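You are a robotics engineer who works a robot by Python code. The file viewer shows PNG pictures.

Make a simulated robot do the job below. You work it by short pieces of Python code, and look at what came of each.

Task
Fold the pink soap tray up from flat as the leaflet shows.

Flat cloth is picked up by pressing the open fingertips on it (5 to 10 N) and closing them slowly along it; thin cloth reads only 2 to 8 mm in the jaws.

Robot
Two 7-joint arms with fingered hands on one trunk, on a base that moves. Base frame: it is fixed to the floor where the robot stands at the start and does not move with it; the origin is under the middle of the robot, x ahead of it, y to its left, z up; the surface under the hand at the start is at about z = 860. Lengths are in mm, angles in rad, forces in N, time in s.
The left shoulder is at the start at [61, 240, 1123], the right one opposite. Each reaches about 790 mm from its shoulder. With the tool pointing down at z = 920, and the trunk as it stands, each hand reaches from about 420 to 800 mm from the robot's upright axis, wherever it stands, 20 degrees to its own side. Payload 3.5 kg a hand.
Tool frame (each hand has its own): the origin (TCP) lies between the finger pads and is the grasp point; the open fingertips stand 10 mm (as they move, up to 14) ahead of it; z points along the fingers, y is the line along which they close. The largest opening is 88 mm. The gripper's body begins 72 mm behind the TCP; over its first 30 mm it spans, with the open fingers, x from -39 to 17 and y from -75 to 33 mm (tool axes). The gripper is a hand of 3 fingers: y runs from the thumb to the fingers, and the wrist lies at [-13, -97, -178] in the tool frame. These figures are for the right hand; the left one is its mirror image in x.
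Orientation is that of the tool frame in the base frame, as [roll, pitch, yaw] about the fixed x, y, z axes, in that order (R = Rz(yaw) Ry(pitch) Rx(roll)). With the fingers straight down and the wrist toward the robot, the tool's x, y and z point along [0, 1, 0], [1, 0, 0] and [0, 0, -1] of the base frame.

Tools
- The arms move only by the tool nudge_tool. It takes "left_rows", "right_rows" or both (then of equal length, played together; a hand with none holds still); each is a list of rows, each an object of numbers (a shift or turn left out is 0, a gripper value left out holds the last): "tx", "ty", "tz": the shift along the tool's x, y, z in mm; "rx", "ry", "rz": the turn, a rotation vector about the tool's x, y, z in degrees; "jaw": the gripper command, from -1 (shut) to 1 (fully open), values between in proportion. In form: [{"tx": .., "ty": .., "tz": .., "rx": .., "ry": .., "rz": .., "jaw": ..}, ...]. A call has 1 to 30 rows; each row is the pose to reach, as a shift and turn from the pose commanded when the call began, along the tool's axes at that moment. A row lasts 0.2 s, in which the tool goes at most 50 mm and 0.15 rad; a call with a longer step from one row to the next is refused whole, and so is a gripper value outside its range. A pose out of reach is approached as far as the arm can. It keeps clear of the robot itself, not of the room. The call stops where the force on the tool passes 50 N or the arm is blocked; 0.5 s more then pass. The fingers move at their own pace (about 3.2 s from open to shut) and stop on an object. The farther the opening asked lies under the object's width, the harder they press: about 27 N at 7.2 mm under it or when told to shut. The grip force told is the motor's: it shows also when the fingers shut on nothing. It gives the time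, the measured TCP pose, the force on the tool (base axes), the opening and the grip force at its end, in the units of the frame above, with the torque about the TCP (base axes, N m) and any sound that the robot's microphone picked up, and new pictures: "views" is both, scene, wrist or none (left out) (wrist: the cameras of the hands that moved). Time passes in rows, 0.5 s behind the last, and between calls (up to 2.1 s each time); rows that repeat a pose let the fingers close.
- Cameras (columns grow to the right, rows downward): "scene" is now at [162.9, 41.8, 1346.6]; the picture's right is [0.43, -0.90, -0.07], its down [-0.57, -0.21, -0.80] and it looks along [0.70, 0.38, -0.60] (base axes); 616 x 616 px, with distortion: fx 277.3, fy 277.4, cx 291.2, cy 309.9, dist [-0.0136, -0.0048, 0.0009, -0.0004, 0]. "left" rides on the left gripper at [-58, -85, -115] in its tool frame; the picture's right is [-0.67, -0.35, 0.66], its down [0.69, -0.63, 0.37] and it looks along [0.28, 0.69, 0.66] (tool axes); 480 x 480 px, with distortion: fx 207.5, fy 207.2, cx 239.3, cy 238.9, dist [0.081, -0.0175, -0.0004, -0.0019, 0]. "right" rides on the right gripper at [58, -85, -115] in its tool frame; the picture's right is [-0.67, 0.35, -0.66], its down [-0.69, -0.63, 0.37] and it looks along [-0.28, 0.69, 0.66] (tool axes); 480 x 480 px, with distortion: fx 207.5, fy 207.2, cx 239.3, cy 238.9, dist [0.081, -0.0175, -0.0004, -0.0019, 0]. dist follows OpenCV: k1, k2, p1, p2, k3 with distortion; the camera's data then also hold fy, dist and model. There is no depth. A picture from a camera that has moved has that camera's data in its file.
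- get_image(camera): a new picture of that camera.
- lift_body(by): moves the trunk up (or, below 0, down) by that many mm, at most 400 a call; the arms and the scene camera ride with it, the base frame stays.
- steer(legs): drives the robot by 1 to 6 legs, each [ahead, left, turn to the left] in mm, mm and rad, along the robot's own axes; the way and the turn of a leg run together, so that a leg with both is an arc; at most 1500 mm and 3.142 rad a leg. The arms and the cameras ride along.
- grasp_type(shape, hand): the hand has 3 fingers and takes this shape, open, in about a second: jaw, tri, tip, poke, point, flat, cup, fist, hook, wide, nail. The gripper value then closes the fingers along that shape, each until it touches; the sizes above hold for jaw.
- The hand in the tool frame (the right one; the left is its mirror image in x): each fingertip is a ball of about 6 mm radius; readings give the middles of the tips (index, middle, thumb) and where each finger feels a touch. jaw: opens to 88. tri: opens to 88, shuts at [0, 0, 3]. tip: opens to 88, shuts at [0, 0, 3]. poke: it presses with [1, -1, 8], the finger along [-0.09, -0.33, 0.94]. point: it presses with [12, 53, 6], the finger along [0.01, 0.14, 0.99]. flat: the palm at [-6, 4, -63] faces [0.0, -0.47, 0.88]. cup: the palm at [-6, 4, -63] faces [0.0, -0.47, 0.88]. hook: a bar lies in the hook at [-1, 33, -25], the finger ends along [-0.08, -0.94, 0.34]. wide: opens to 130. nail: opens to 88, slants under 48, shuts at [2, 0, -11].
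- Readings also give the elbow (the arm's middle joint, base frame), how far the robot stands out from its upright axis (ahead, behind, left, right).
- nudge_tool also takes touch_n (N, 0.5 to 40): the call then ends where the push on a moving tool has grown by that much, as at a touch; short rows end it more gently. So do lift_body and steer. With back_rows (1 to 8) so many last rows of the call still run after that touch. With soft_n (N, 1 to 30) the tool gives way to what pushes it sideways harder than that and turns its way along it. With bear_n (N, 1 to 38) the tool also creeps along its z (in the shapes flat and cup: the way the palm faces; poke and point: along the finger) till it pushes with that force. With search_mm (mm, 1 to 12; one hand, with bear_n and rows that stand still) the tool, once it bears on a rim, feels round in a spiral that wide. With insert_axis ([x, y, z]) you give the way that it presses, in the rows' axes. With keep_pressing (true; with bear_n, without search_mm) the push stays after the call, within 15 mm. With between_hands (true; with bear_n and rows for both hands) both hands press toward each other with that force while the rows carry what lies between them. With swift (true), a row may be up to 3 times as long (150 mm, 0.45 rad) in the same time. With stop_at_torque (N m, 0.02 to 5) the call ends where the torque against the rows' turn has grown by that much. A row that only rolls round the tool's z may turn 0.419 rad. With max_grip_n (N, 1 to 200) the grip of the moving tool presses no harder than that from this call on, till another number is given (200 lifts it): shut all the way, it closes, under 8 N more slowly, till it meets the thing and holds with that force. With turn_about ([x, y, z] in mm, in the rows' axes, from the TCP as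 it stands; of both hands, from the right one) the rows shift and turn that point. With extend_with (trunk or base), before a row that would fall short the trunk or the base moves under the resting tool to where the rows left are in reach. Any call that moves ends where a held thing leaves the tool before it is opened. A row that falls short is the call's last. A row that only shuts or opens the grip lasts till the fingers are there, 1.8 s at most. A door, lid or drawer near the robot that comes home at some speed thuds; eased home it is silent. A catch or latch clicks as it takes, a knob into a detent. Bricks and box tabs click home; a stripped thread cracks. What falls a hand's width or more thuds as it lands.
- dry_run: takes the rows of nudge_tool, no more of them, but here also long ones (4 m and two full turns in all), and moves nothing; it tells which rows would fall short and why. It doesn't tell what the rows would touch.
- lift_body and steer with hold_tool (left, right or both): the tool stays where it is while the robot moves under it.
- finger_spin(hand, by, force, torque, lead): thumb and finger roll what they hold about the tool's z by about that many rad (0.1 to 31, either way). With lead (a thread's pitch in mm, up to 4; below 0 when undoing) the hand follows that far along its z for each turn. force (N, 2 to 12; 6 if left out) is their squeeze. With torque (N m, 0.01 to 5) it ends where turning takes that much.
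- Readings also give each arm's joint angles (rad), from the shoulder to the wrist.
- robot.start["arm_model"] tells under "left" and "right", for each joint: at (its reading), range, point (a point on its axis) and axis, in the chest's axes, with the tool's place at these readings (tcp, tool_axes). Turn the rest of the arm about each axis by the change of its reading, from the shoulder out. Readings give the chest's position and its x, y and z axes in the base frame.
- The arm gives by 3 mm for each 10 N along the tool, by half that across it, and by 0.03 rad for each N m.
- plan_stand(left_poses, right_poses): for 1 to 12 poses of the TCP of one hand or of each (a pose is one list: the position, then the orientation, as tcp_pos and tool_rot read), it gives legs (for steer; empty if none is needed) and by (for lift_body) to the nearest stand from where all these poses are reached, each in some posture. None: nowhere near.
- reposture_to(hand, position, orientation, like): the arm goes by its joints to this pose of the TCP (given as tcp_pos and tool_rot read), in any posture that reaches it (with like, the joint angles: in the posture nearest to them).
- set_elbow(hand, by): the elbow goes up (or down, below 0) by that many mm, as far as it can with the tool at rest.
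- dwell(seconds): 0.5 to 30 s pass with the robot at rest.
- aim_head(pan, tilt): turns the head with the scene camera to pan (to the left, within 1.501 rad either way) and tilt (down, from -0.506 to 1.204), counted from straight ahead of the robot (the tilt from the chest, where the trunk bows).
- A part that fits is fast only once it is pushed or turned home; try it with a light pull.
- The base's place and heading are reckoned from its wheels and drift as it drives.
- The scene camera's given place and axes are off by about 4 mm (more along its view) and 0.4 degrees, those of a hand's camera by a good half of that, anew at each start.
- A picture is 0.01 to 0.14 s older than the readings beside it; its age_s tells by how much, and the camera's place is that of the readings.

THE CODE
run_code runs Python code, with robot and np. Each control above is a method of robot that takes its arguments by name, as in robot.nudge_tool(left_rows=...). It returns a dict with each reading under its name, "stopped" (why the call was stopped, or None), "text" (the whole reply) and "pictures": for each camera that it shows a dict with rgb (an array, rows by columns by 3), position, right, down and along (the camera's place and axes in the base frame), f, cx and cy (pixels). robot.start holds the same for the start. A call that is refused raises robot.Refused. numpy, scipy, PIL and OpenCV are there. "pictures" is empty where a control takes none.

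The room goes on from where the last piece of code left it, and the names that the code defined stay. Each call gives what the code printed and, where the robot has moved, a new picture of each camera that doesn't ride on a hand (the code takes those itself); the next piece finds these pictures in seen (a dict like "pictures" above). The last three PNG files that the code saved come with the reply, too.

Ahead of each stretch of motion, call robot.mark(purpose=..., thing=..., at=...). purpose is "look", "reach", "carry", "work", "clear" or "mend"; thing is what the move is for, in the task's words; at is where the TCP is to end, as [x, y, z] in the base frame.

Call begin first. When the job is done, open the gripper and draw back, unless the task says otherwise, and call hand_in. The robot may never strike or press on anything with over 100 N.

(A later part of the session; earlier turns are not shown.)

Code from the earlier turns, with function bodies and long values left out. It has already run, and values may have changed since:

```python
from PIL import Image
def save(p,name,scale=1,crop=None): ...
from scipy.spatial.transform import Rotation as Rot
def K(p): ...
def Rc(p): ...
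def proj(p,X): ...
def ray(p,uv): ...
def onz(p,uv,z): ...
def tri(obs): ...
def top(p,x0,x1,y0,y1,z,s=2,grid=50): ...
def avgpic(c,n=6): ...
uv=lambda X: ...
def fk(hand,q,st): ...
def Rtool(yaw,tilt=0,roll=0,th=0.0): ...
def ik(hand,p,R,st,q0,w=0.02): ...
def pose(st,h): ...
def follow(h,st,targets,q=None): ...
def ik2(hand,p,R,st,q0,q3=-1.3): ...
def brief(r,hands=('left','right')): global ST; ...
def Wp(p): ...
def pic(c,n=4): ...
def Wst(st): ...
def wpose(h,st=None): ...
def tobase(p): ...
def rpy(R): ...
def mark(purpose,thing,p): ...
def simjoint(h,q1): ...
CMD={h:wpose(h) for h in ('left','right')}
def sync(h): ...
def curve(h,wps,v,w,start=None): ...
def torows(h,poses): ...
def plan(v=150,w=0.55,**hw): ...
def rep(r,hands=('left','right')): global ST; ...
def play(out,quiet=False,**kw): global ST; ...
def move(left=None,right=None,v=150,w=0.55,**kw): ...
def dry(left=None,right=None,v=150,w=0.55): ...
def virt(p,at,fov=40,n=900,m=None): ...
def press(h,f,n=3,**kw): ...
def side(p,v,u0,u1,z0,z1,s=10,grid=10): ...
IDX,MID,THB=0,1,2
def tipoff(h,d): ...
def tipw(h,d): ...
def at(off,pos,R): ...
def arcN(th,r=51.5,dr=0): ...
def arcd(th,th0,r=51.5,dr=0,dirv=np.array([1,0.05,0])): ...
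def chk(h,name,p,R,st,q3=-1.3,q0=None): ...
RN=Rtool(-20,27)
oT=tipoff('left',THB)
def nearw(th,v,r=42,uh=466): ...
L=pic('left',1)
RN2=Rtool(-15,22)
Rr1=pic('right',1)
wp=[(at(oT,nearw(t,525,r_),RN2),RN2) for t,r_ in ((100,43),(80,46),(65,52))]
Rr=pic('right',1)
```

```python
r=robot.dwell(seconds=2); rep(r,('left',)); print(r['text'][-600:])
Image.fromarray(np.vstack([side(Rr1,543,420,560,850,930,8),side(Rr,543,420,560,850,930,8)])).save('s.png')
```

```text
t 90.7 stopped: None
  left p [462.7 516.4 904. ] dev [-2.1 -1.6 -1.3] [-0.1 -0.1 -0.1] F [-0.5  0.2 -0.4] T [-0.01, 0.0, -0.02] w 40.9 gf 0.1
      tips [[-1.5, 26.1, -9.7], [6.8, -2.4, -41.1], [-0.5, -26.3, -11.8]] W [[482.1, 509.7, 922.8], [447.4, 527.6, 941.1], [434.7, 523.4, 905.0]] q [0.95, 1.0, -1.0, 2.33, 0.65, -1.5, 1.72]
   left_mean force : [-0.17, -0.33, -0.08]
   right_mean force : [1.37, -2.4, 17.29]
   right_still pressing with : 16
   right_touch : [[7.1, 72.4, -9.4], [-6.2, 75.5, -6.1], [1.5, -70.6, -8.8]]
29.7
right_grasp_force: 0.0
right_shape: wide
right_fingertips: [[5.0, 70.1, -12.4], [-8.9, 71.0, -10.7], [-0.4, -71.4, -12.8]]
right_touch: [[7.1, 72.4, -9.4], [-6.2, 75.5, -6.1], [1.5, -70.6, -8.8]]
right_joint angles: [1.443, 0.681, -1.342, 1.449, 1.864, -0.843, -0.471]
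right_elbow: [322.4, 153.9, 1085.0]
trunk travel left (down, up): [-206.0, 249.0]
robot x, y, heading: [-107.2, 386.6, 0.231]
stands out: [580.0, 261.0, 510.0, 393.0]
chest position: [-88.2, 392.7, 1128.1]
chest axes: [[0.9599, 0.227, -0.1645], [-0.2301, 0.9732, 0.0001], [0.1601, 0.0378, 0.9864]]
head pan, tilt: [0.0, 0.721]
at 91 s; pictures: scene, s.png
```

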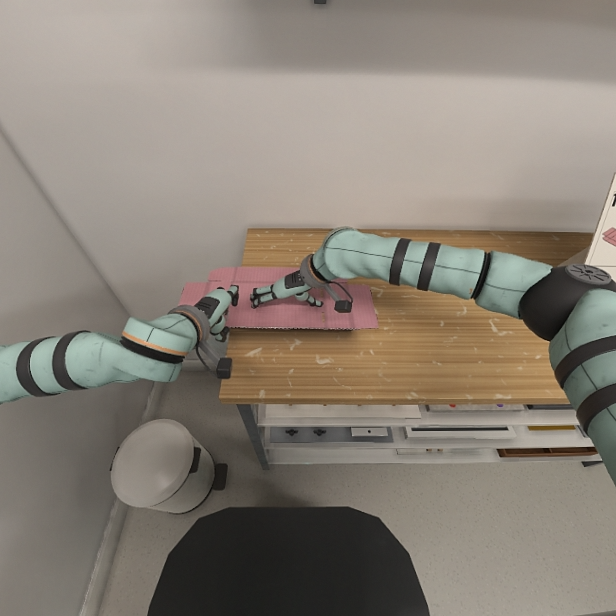

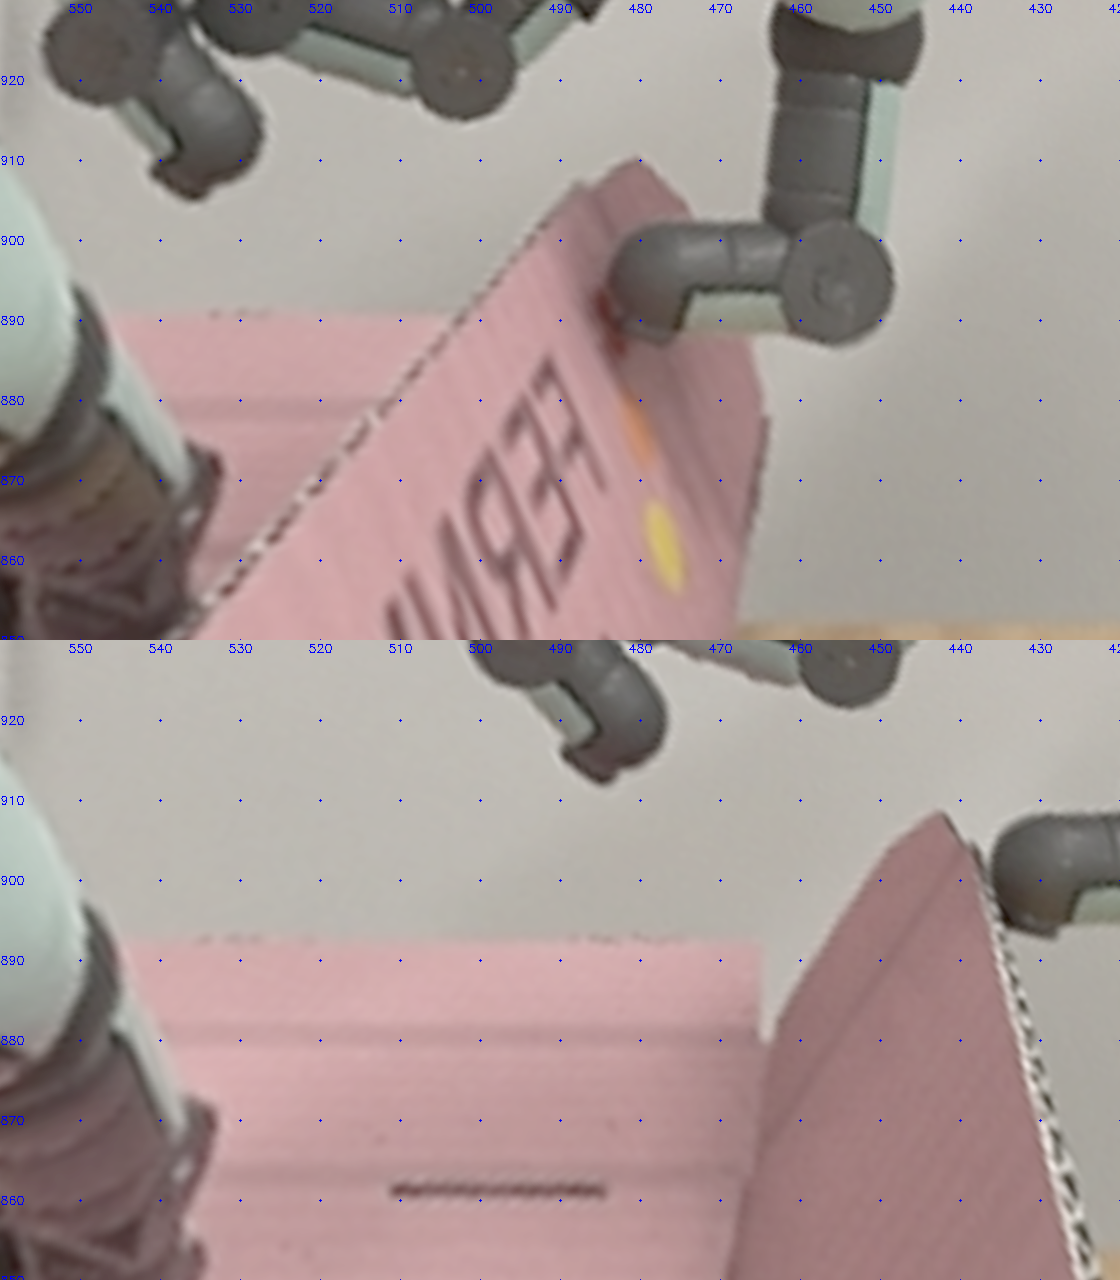

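```python
sync('right'); p,R=CMD['right']; piv=np.array([-2,0,-12.]); Rn=R@Rot.from_euler('y',12,degrees=True).as_matrix()
mark('work','hold the floor of the tray down',p)
r=move(right=[(at(piv,p+R@piv,Rn),Rn)],w=0.25,bear_n=14,keep_pressing=True)
mark('work','near long wall of the tray',at(oT,nearw(156,530),RN2))
sync('left')
wp=[(at(oT,nearw(t,528,r_),RN2),RN2) for t,r_ in ((61,46),(75,43),(95,42),(115,42),(135,42),(148,42),(157,42))]
r=move(left=wp,v=45)
Rr1=pic('right',1)
wp=[(at(oT,nearw(t,528,r_),RN2),RN2) for t,r_ in ((135,43),(110,44),(90,46),(76,54))]
r=move(left=wp,v=55)
Rr=pic('right',1)
Image.fromarray(np.vstack([side(Rr1,543,420,560,850,930,8),side(Rr,543,420,560,850,930,8)])).save('s.png')
```

```text
t 92.3 stopped: None
  right p [531.1 413.5 854. ] dev [ 0.3 -0.4 -0.1] [ 0.1 -0.3 -0.1] F [ 2.9 -2.1 14.4] T [0.2, -0.06, 0.02] w 129.4 gf 0.1
      tips [[5.8, 69.3, -11.2], [-8.6, 71.0, -12.6], [1.1, -71.1, -12.6]] W [[523.9, 482.5, 866.1], [538.3, 484.4, 867.8], [530.9, 342.2, 865.5]] q [1.44, 0.6, -1.29, 1.25, 2.17, -1.07, -0.55]
   left_touch : [None, None, [1.1, -22.4, -7.8]]
   right_still pressing with : 14
   right_touch : [[6.1, 69.4, -6.9], [-6.3, 74.9, -6.2], [0.6, -70.8, -7.4]]
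   right joints allow a turn about the tool's z of : [0.524, -0.873]
t 94.6 stopped: None
  left p [524.4 522.6 889.7] dev [-4.6  1.5  5.7] [-0.2  0.2 -0.1] F [-9.7  1.6 10.7] T [0.07, 0.25, 0.03] w 40.0 gf 0.0
      tips [[-1.5, 26.1, -9.7], [6.8, -2.4, -41.1], [-3.1, -27.3, -12.1]] W [[544.0, 515.9, 908.4], [509.3, 533.8, 926.9], [494.8, 527.3, 890.8]] q [1.01, 0.96, -1.02, 2.07, 0.62, -1.26, 1.57]
   left_touch : [None, None, [-1.8, -22.9, -4.9]]
   right_still pressing with : 14
   right_touch : [None, [-7.3, 74.9, -6.3], [1.2, -70.9, -9.3]]
   left joints allow a turn about the tool's z of : [0.873, -1.92]
t 96.3 stopped: None
  left p [472.7 523.3 911.3] dev [-0.5  2.2 -0.5] [-0.2 -0.  -0.2] F [-0.1 -0.6  0.3] T [-0.0, -0.02, 0.01] w 40.1 gf 0.0
      tips [[-1.5, 26.1, -9.7], [6.8, -2.4, -41.1], [-0.8, -27.2, -10.8]] W [[492.2, 516.5, 930.1], [457.5, 534.6, 948.5], [444.3, 530.2, 911.1]] q [0.98, 1.03, -1.0, 2.31, 0.68, -1.47, 1.7]
   right_still pressing with : 14
   right_touch : [None, [-6.3, 75.7, -6.4], [1.7, -71.3, -9.3]]
   left joints allow a turn about the tool's z of : [0.873, -1.396]
at 96 s; pictures: scene, s.png
```

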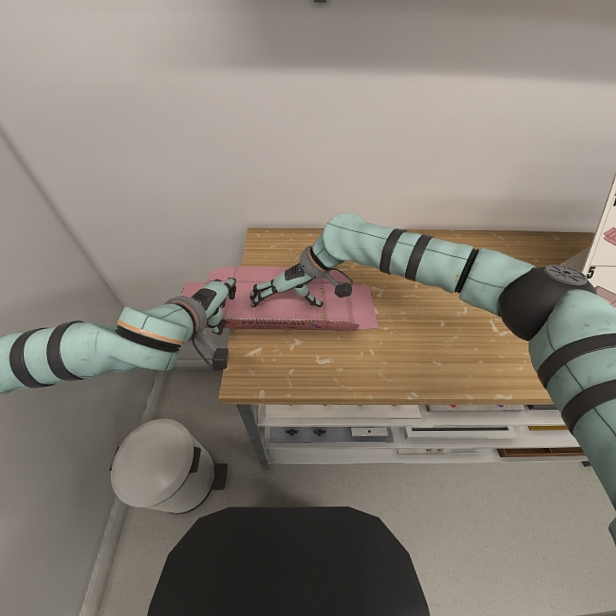

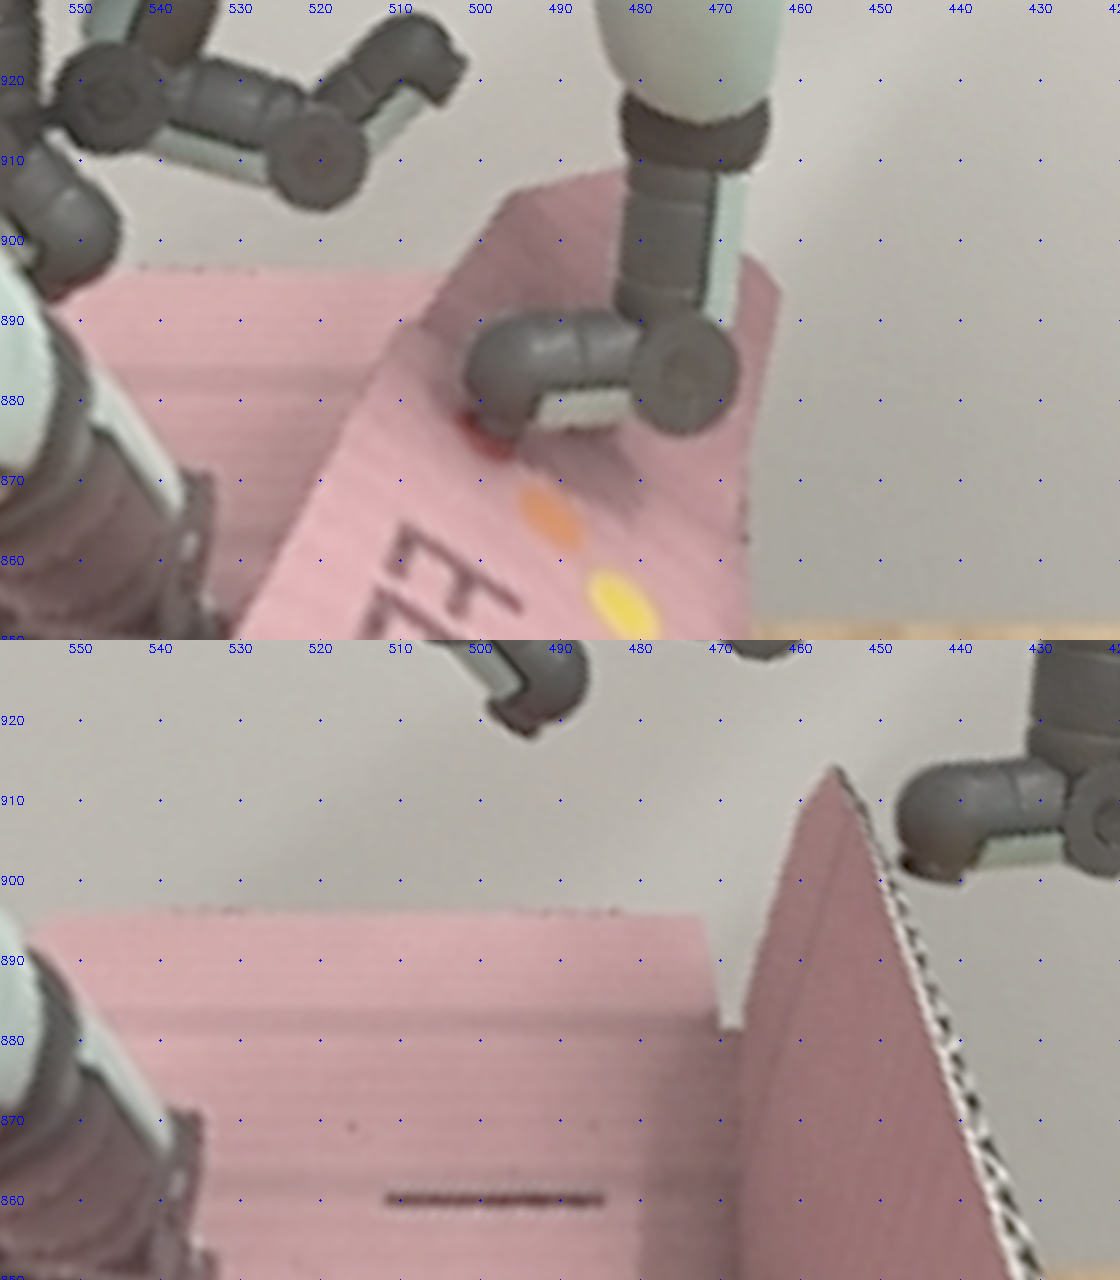

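```python
sync('left'); oI=tipoff('left',IDX); RF=Rtool(-8,-23)
mark('reach','far long wall of the tray',at(oI,[643,544,851],RF))
p0=CMD['left'][0]
wp=[(p0+[4,3,18],RN2),(at(oI,[580,545,935],Rtool(-10,-5)),Rtool(-10,-5)),(at(oI,[660,547,885],RF),RF),(at(oI,[665,547,868],RF),RF)]
dry(left=wp+[(at(oI,[662,546,851],RF),RF)])
r=move(left=wp,v=130)
L=pic('left',2); Image.fromarray(top(L,440,700,200,680,861.5,3)).save('l.png')
Rr=pic('right',2); Image.fromarray(top(Rr,440,700,200,680,861.5,3)).save('r.png')
S=pic('scene',2); Image.fromarray(top(S,440,700,200,680,861.5,3)).save('s.png')
```

```text
10 rows: every row is in reach
left fingertips at the last pose, as now bent (base frame): [[528.0, 677.0, 853.0], [512.0, 684.0, 892.0], [479.0, 674.0, 875.0]]
t 99.1 stopped: None
  left p [639.5 550.4 870.2] dev [ 1.8 -2.   0.9] [ 0.3  0.1 -0.1] F [-1.2 -0.4 -0.4] T [0.0, 0.02, 0.0] w 40.2 gf 0.0
      tips [[-1.5, 26.1, -9.7], [6.8, -2.4, -41.1], [-0.8, -27.2, -10.8]] W [[666.8, 545.0, 868.8], [654.2, 555.0, 909.0], [618.8, 552.4, 890.8]] q [1.49, 0.5, -1.05, 0.73, 1.7, -1.58, 0.83]
   right_still pressing with : 14
   right_touch : [None, [-5.6, 75.3, -5.9], [2.4, -70.7, -8.8]]
   left joints allow a turn about the tool's z of : [0.524, -0.698]
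at 99 s; pictures: scene, l.png, r.png, s.png
```

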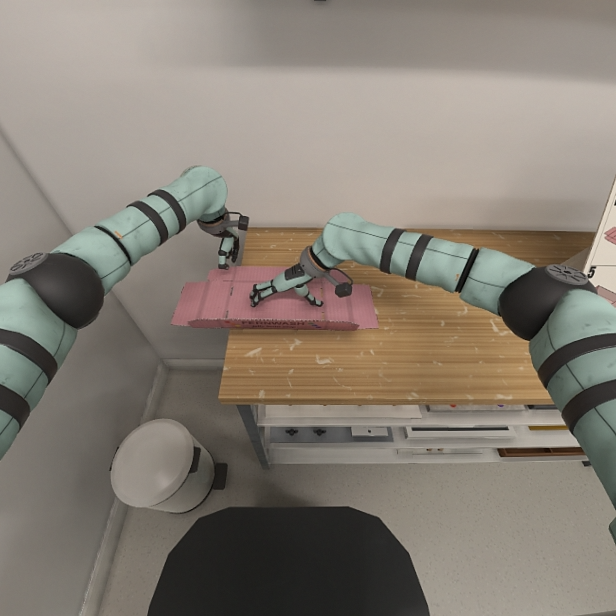

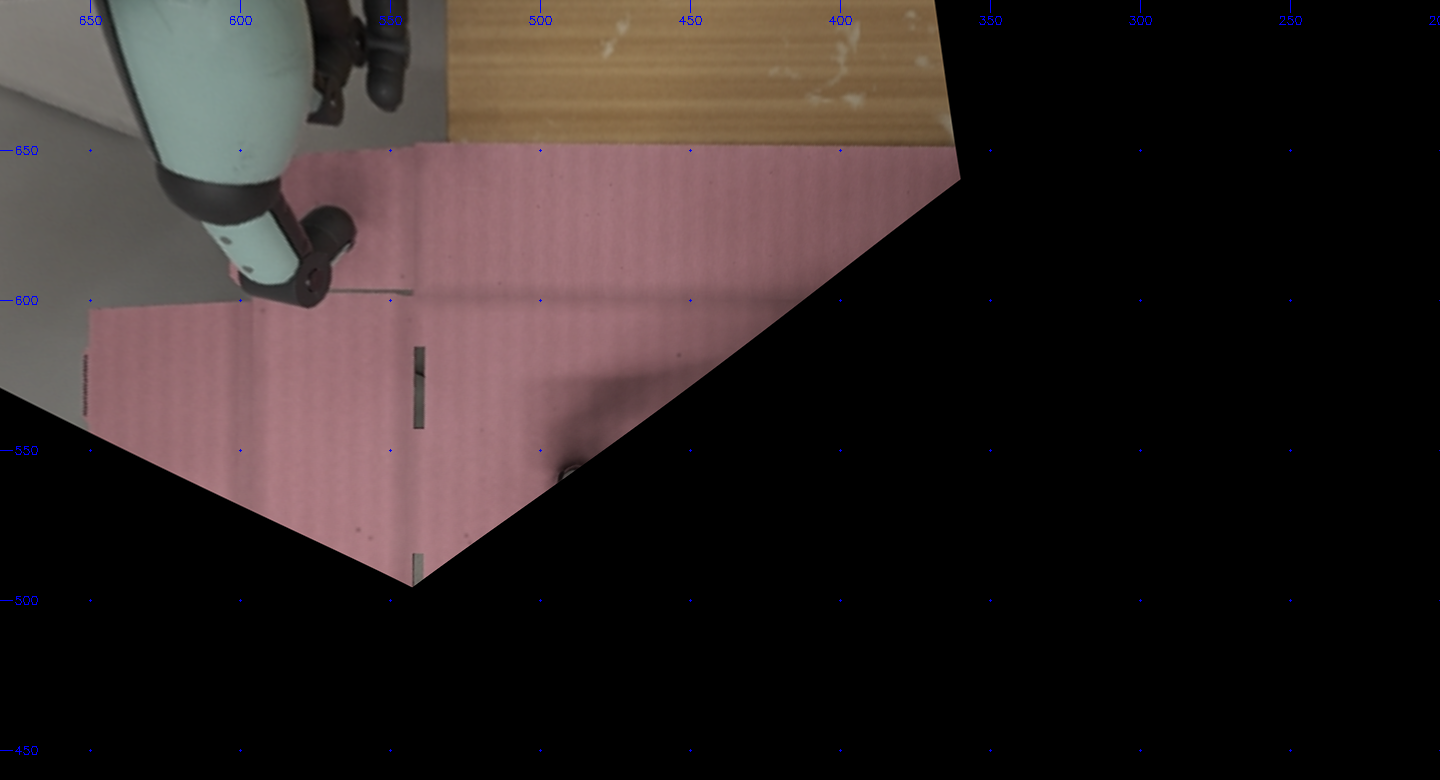

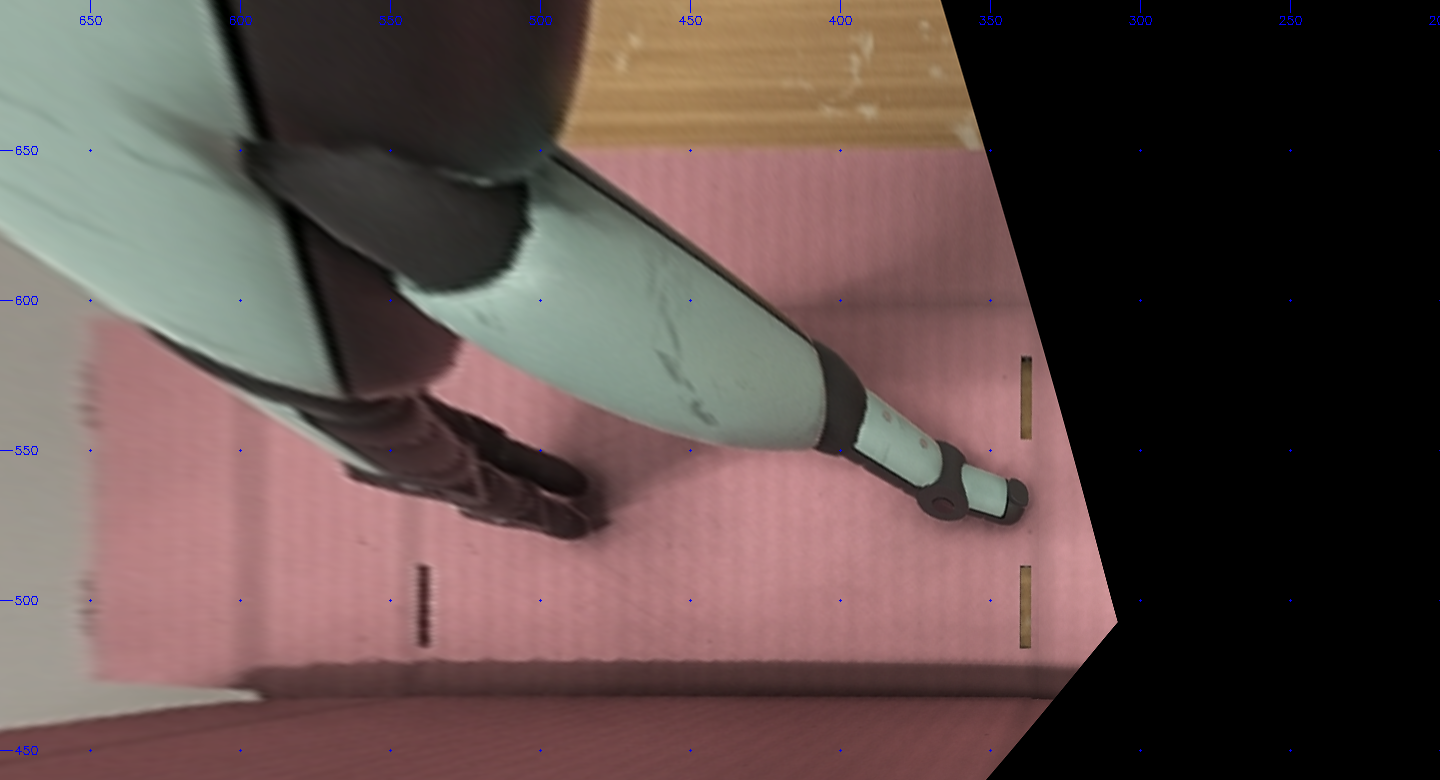

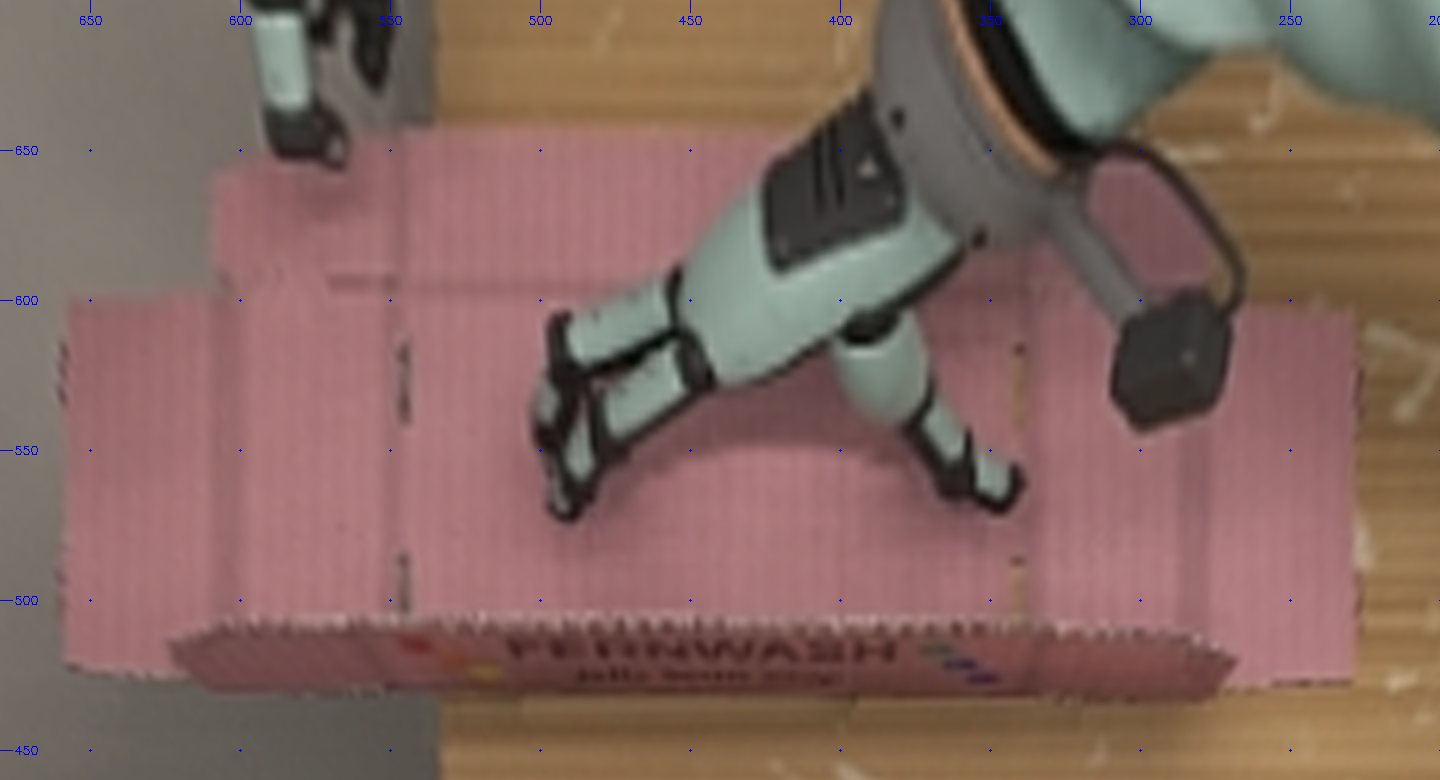

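```python
sync('left'); RF=Rtool(-3,-23)
def farw(th,v,r=42,uh=601):
    t=np.radians(th); return np.array([uh+r*np.cos(t)+6.5*np.sin(t),v,861+r*np.sin(t)-6.5*np.cos(t)])
r=move(left=[(at(oI,x,RF),RF) for x in ([664,544.5,856],[659,544.5,851.5],[642,544.5,851.5])],v=45)
mark('work','far long wall of the tray',at(oI,farw(144,530),RF))
sync('left')
r=move(left=[(at(oI,farw(t,v,41.5),RF),RF) for t,v in ((3,542),(18,540),(30,534),(45,528),(60,527))],v=35)
L=pic('left',1); save(virt(L,[610,530,880],70,1000,800),'l.png')
```

```text
t 100.6 stopped: None
  left p [613.2 548.2 853.1] dev [-1.1  0.8  0.3] [-0.1 -0.3  0.2] F [ 0.6 -0.4  0.7] T [0.02, -0.04, -0.04] w 40.0 gf 0.1
      tips [[-1.5, 26.1, -9.7], [7.1, -2.7, -39.6], [-0.8, -27.2, -10.8]] W [[640.9, 545.4, 852.0], [626.3, 554.8, 890.7], [592.2, 548.5, 873.6]] q [1.42, 0.59, -1.08, 1.0, 1.66, -1.59, 1.08]
   left_touch : [[1.6, 33.3, -19.7], [9.3, 29.9, -18.6], None]
   right_still pressing with : 14
   right_touch : [None, [-6.3, 74.8, -5.3], [1.8, -70.8, -9.3]]
   left joints allow a turn about the tool's z of : [0.873, -0.873]
t 102.7 stopped: None
  left p [600.4 533.9 894.3] dev [ 0.7  3.9 -0.7] [0.2 0.2 0.6] F [ 2.6  7.2 -1.9] T [-0.01, 0.01, 0.23] w 43.0 gf 0.0
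      tips [[0.4, 27.5, -10.1], [7.9, -3.4, -40.1], [-0.4, -26.6, -11.8]] W [[629.7, 533.1, 892.8], [613.4, 541.1, 932.5], [580.6, 534.2, 915.6]] q [1.47, 0.63, -1.08, 1.1, 1.74, -1.71, 1.22]
   left_touch : [[0.2, 24.1, -11.6], [5.6, 23.6, -20.5], None]
   right_still pressing with : 14
   right_touch : [None, [-6.1, 74.3, -4.9], [3.0, -70.8, -9.0]]
   left joints allow a turn about the tool's z of : [1.047, -1.047]
at 103 s; pictures: scene, l.png
```

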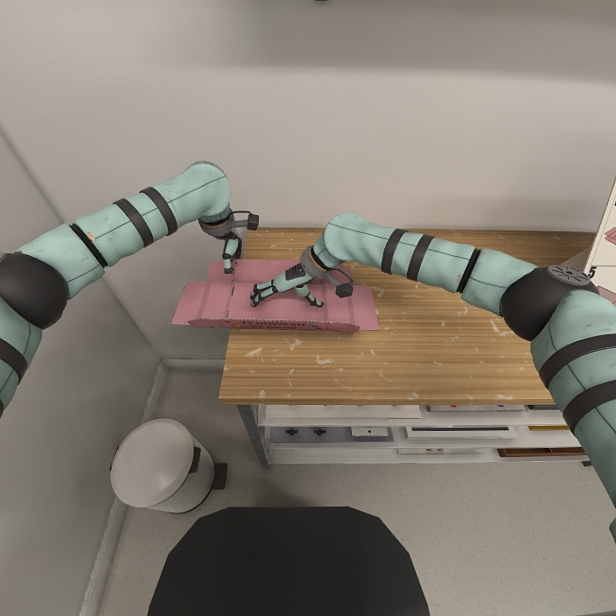

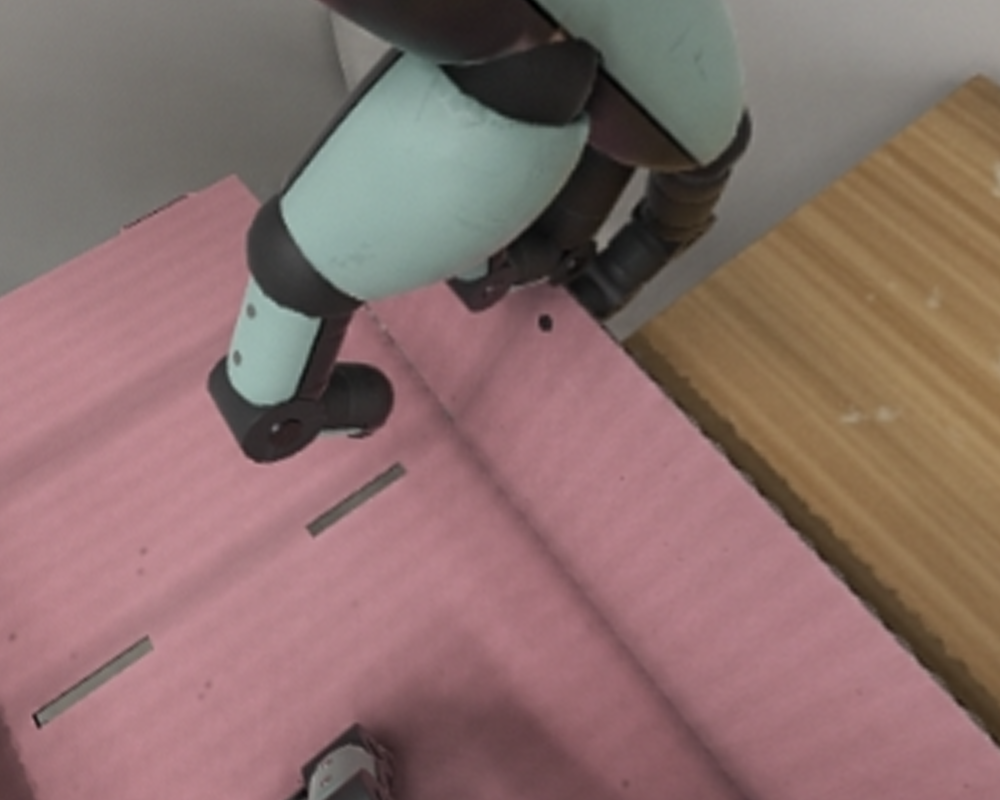

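```python
r=move(left=[(at(oI,farw(t,v,r_),RF),RF) for t,v,r_ in ((60,531,45),(70,531,46),(85,531,45.5),(100,531,45))],v=35)
L=pic('left',1); save(virt(L,[590,530,880],70,1000,800),'l.png')
```

```text
t 104.4 stopped: None
  left p [571.6 534.8 908.8] dev [-0.3  0.8  1.1] [ 0.1 -0.1  0.2] F [1.8 1.1 1.1] T [-0.06, -0.04, -0.01] w 41.0 gf 0.1
      tips [[-0.9, 25.8, -10.5], [7.2, -3.0, -38.8], [-0.4, -26.6, -11.8]] W [[599.4, 532.5, 908.4], [584.3, 541.3, 945.7], [551.7, 535.3, 930.0]] q [1.46, 0.72, -1.09, 1.31, 1.79, -1.76, 1.34]
   left_touch : [[-3.0, 23.0, -5.2], None, None]
   right_still pressing with : 14
   right_touch : [None, [-5.1, 74.0, -6.4], [3.1, -71.1, -9.1]]
   left joints allow a turn about the tool's z of : [1.396, -1.396]
at 104 s; pictures: scene, l.png
```

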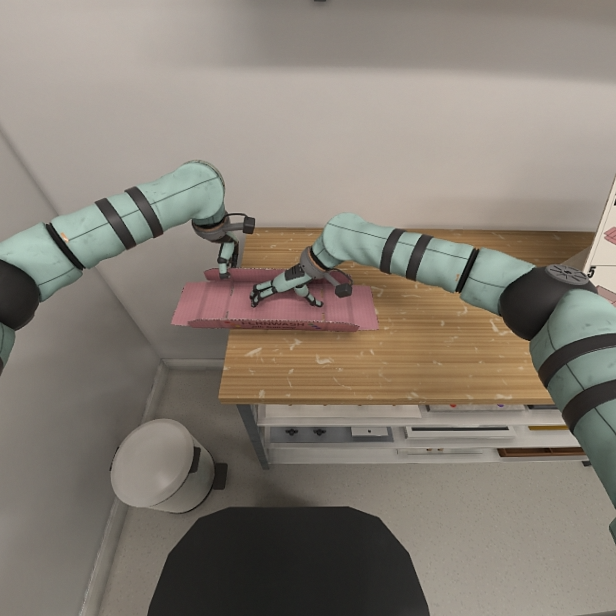

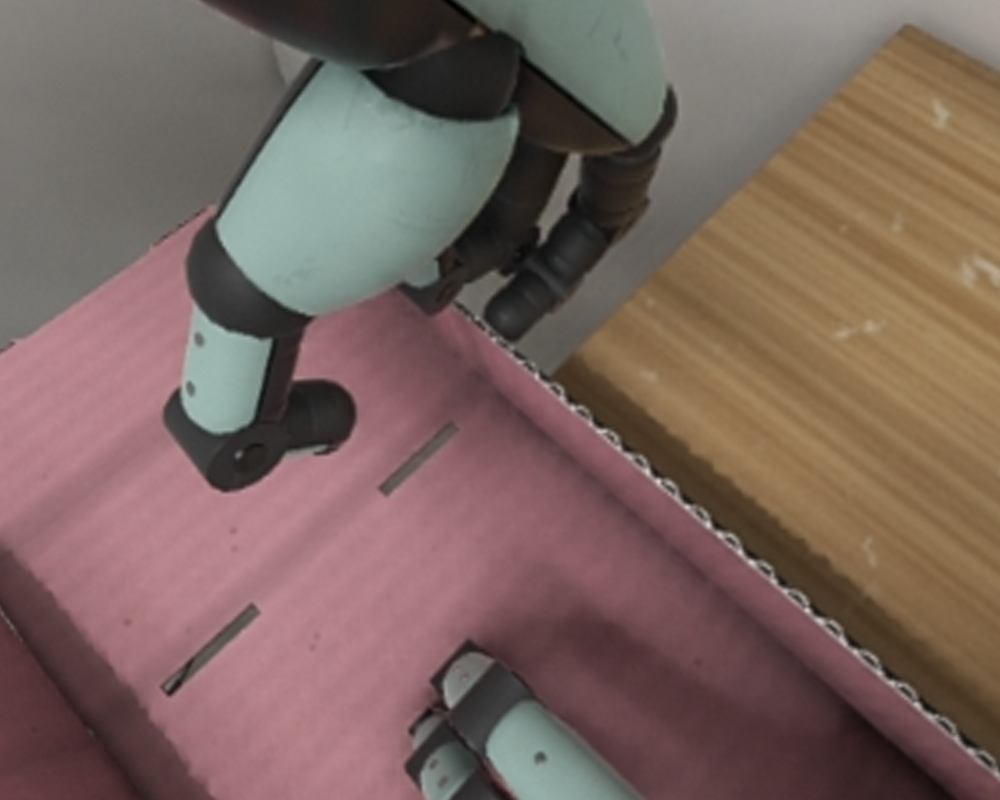

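```python
r=move(left=[(at(oI,farw(t,531,r_),RF),RF) for t,r_ in ((115,44.5),(130,44),(143,44),(152,44))],v=25,touch_n=4)
L1=pic('left',1); save(virt(L1,[580,530,880],70,1000,800),'l.png')
RE=Rtool(-20,-28); oP=np.array([0,50,2.])
mark('reach','far left ear of the tray',at(oP,[628,586,890],RE))
r=move(left=[(at(oI,farw(125,533,47),RF),RF),(at(oI,farw(100,540,56),RF),RF),(at(oP,[634,580,920],RE),RE,1.0)],v=70)
Rr=pic('right',1); save(virt(Rr,[520,560,885],60,1100,800),'r.png')
L=pic('left',1); Image.fromarray(top(L,420,700,380,680,910,4)).save('s.png')
```

```text
t 106.8 stopped: stopped in row 9 (left hand): the force on the tool changed by as much as was asked; the commanded pose now lies on the row's line, as far along as the tool got
  left p [542.5 534.3 894.4] dev [5.  0.4 5.7] [-0.1 -0.   0.3] F [2.1 0.6 3.2] T [0.0, -0.07, 0.02] w 40.8 gf 0.0
      tips [[-0.9, 25.8, -10.5], [7.2, -3.0, -38.8], [-0.4, -26.6, -11.8]] W [[570.3, 532.1, 894.0], [555.2, 541.0, 931.3], [522.6, 534.9, 915.6]] q [1.41, 0.78, -1.1, 1.47, 1.77, -1.74, 1.44]
   left_touch : [[-4.5, 22.4, -5.0], None, None]
   right_still pressing with : 14
   right_touch : [None, [-6.7, 74.6, -6.5], [2.2, -70.9, -8.8]]
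   left joints allow a turn about the tool's z of : [1.571, -1.571]
   stopped in row 9 (left hand) : the force on the tool changed by as much as was asked; the commanded pose now lies on the row's line, as far along as the tool got
t 109.6 stopped: None
  left p [592.9 594.3 944.4] dev [-0.5 -0.5 -0.8] [-0.   0.3 -0.1] F [-0.5  0.4  0. ] T [0.03, 0.02, -0.01] w 78.1 gf 0.0
      tips [[0.0, 49.0, 1.9], [7.2, -3.0, -38.8], [0.4, -48.7, 2.1]] W [[632.6, 579.7, 919.5], [610.2, 595.7, 980.0], [551.9, 609.8, 965.6]] q [1.5, 0.73, -1.0, 1.05, 1.96, -1.89, 0.84]
   right_still pressing with : 14
   right_touch : [None, [-6.4, 74.9, -6.1], [2.0, -70.6, -9.1]]
   left joints allow a turn about the tool's z of : [0.698, -1.571]
at 110 s; pictures: scene, l.png, r.png, s.png
```

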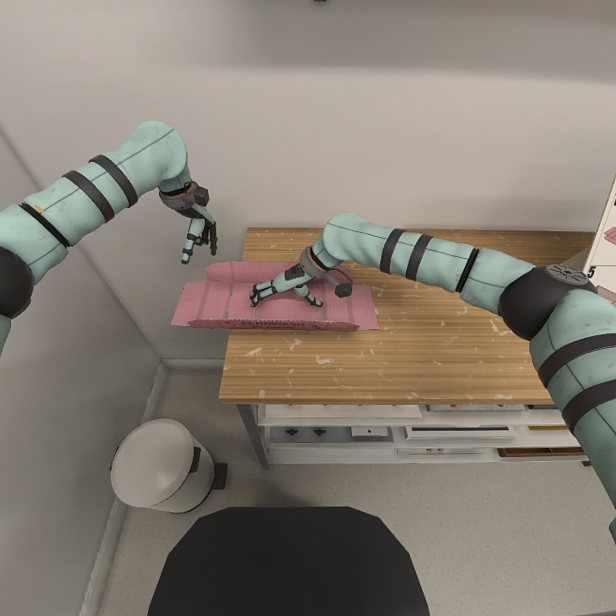

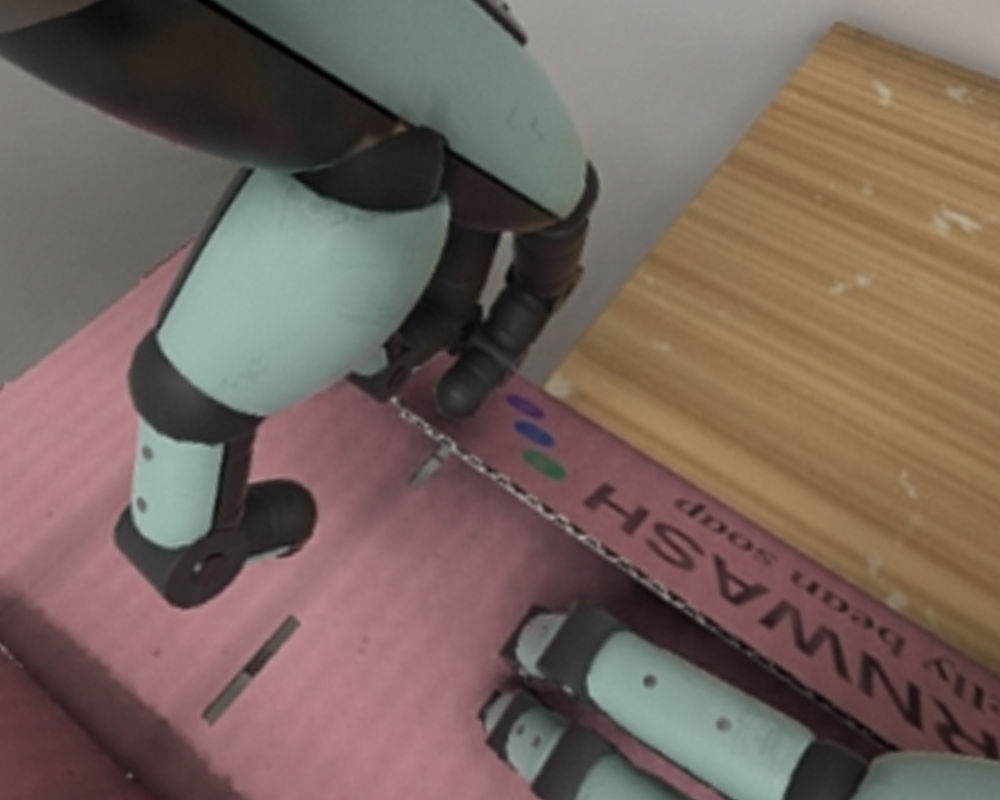

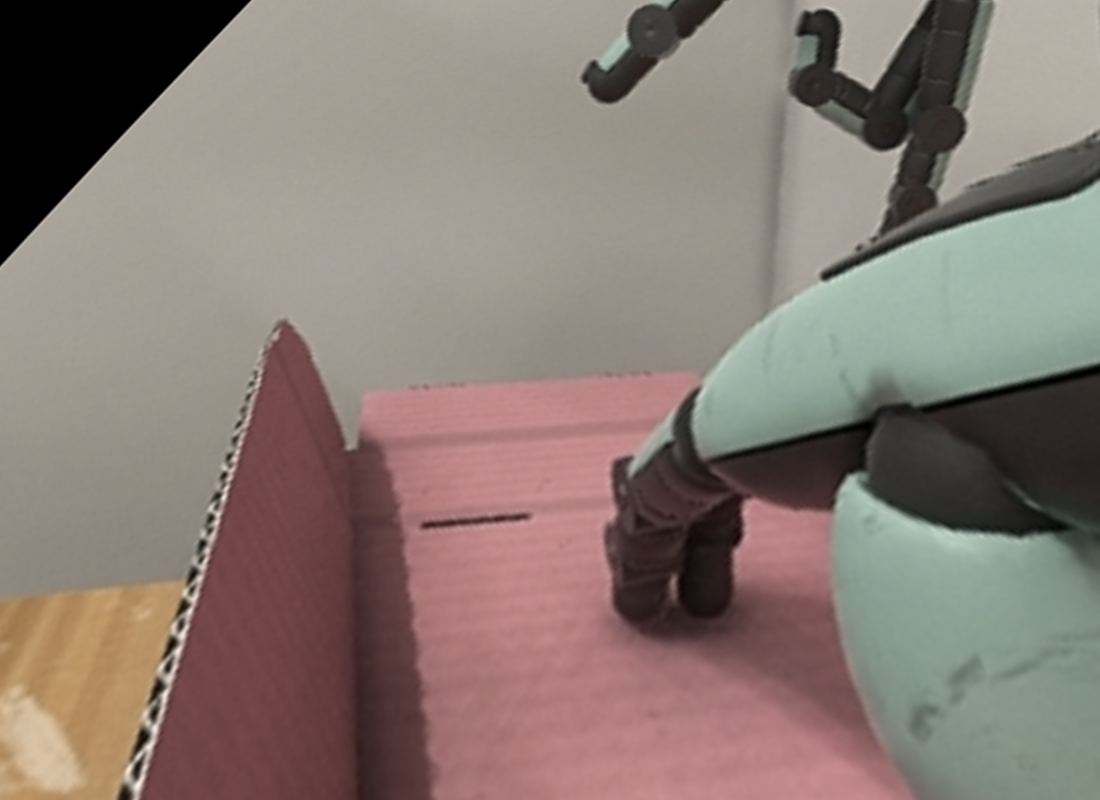

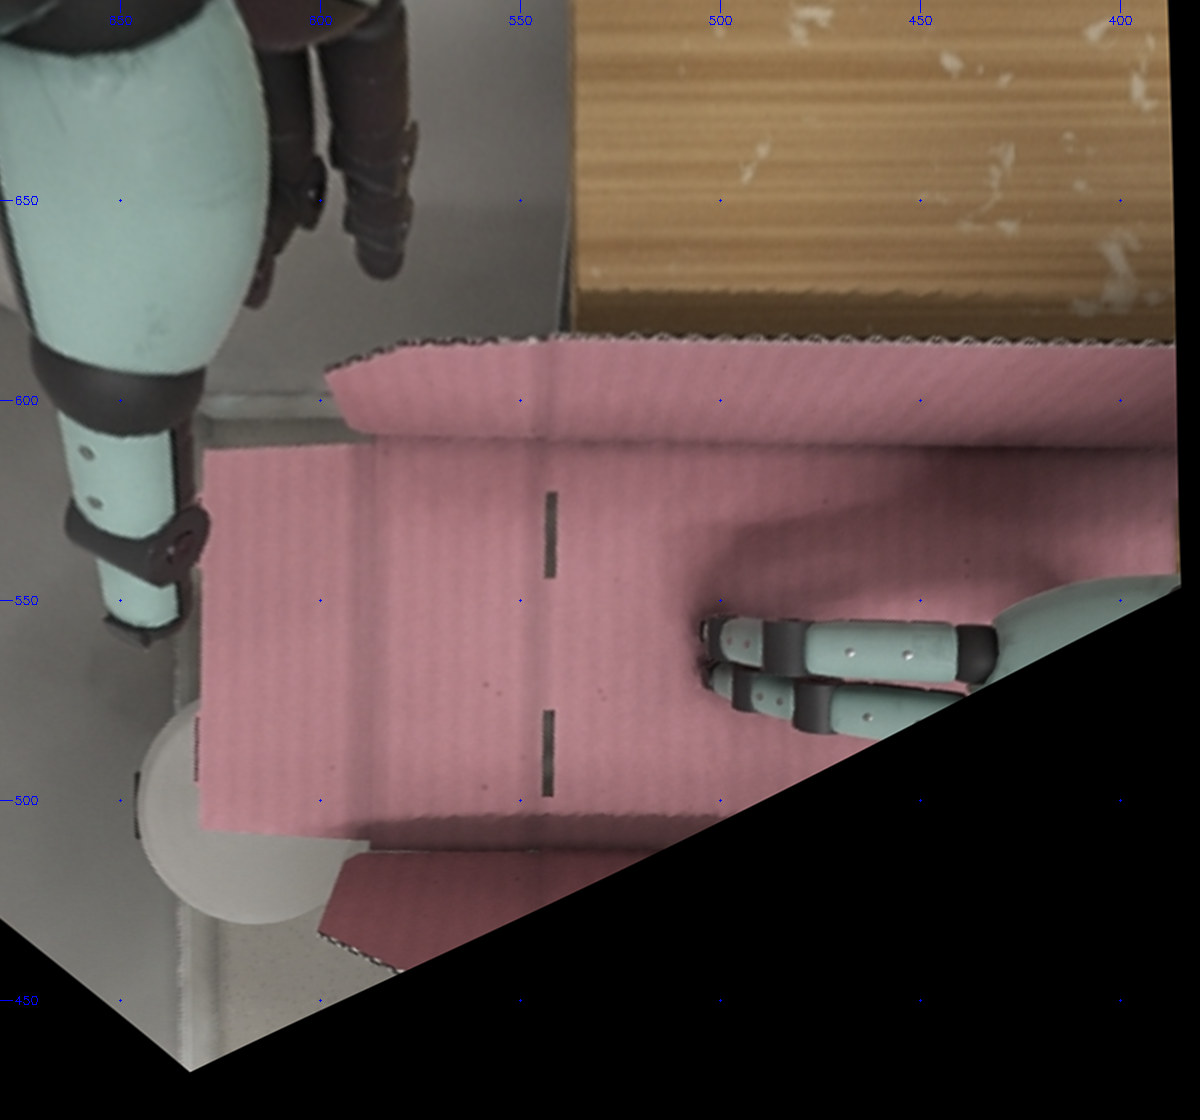

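```python
TC=np.array([533.5,439.5,860.]); TA=-0.7
def T(a,b,z): return TC+Rot.from_euler('z',TA,degrees=True).as_matrix()@np.array([a,b,z],float)
def earpt(sa,sb,phi,om,h=29,r=42,d=7):
    f=np.radians(phi);o=np.radians(om)
    w=np.array([np.cos(o),0,np.sin(o)]);ni=np.array([-np.sin(o),0,np.cos(o)]);bb=np.array([0,1.,0])
    x=np.array([67,102,1.])+h*w+r*(np.cos(f)*bb+np.sin(f)*ni)+d*(-np.cos(f)*ni+np.sin(f)*bb)
    return T(sa*x[0],sb*x[1],x[2])
EAR=[(5,82),(25,88),(50,86),(75,80),(100,75),(120,71),(135,68),(146,66)]
for f,o in EAR: print(earpt(1,1,f,o))
sync('left'); oP=tipoff('left',IDX)
mark('work','far left ear of the tray',at(oP,earpt(1,1,*EAR[-1]),RE))
wp=[(at(oP,earpt(1,1,0,75,d=20,h=34),RE),RE)]+[(at(oP,earpt(1,1,f,o),RE),RE) for f,o in EAR[:5]]
r=move(left=wp,v=55)
L=pic('left',1); Image.fromarray(top(L,420,700,380,680,905,4)).save('s.png')
```

```text
[609.6 583.  889.3]
[591.9 581.8 890.4]
[576.6 573.3 891.9]
[568.8 558.7 896.3]
[568.1 540.7 900. ]
[573.3 526.1 901.4]
[580.2 516.2 900.9]
[586.4 510.  899.4]
t 113.2 stopped: None
  left p [529.7 555.6 927.4] dev [1.4 0.5 2.7] [ 0.  -0.1 -0. ] F [-0.7  0.4  0.5] T [-0.01, -0.02, 0.02] w 81.4 gf 0.0
      tips [[-0.4, 47.9, 2.2], [7.2, -3.0, -38.8], [0.2, -50.5, 0.9]] W [[568.3, 541.1, 903.1], [546.7, 557.1, 963.1], [487.4, 571.2, 950.2]] q [1.44, 0.83, -1.05, 1.46, 1.96, -1.85, 1.13]
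   left_touch : [[-7.5, 47.5, -14.6], None, None]
   right_still pressing with : 14
   right_touch : [None, [-6.0, 75.6, -5.2], [2.3, -71.1, -8.2]]
   left joints allow a turn about the tool's z of : [1.396, -1.745]
at 113 s; pictures: scene, s.png
```

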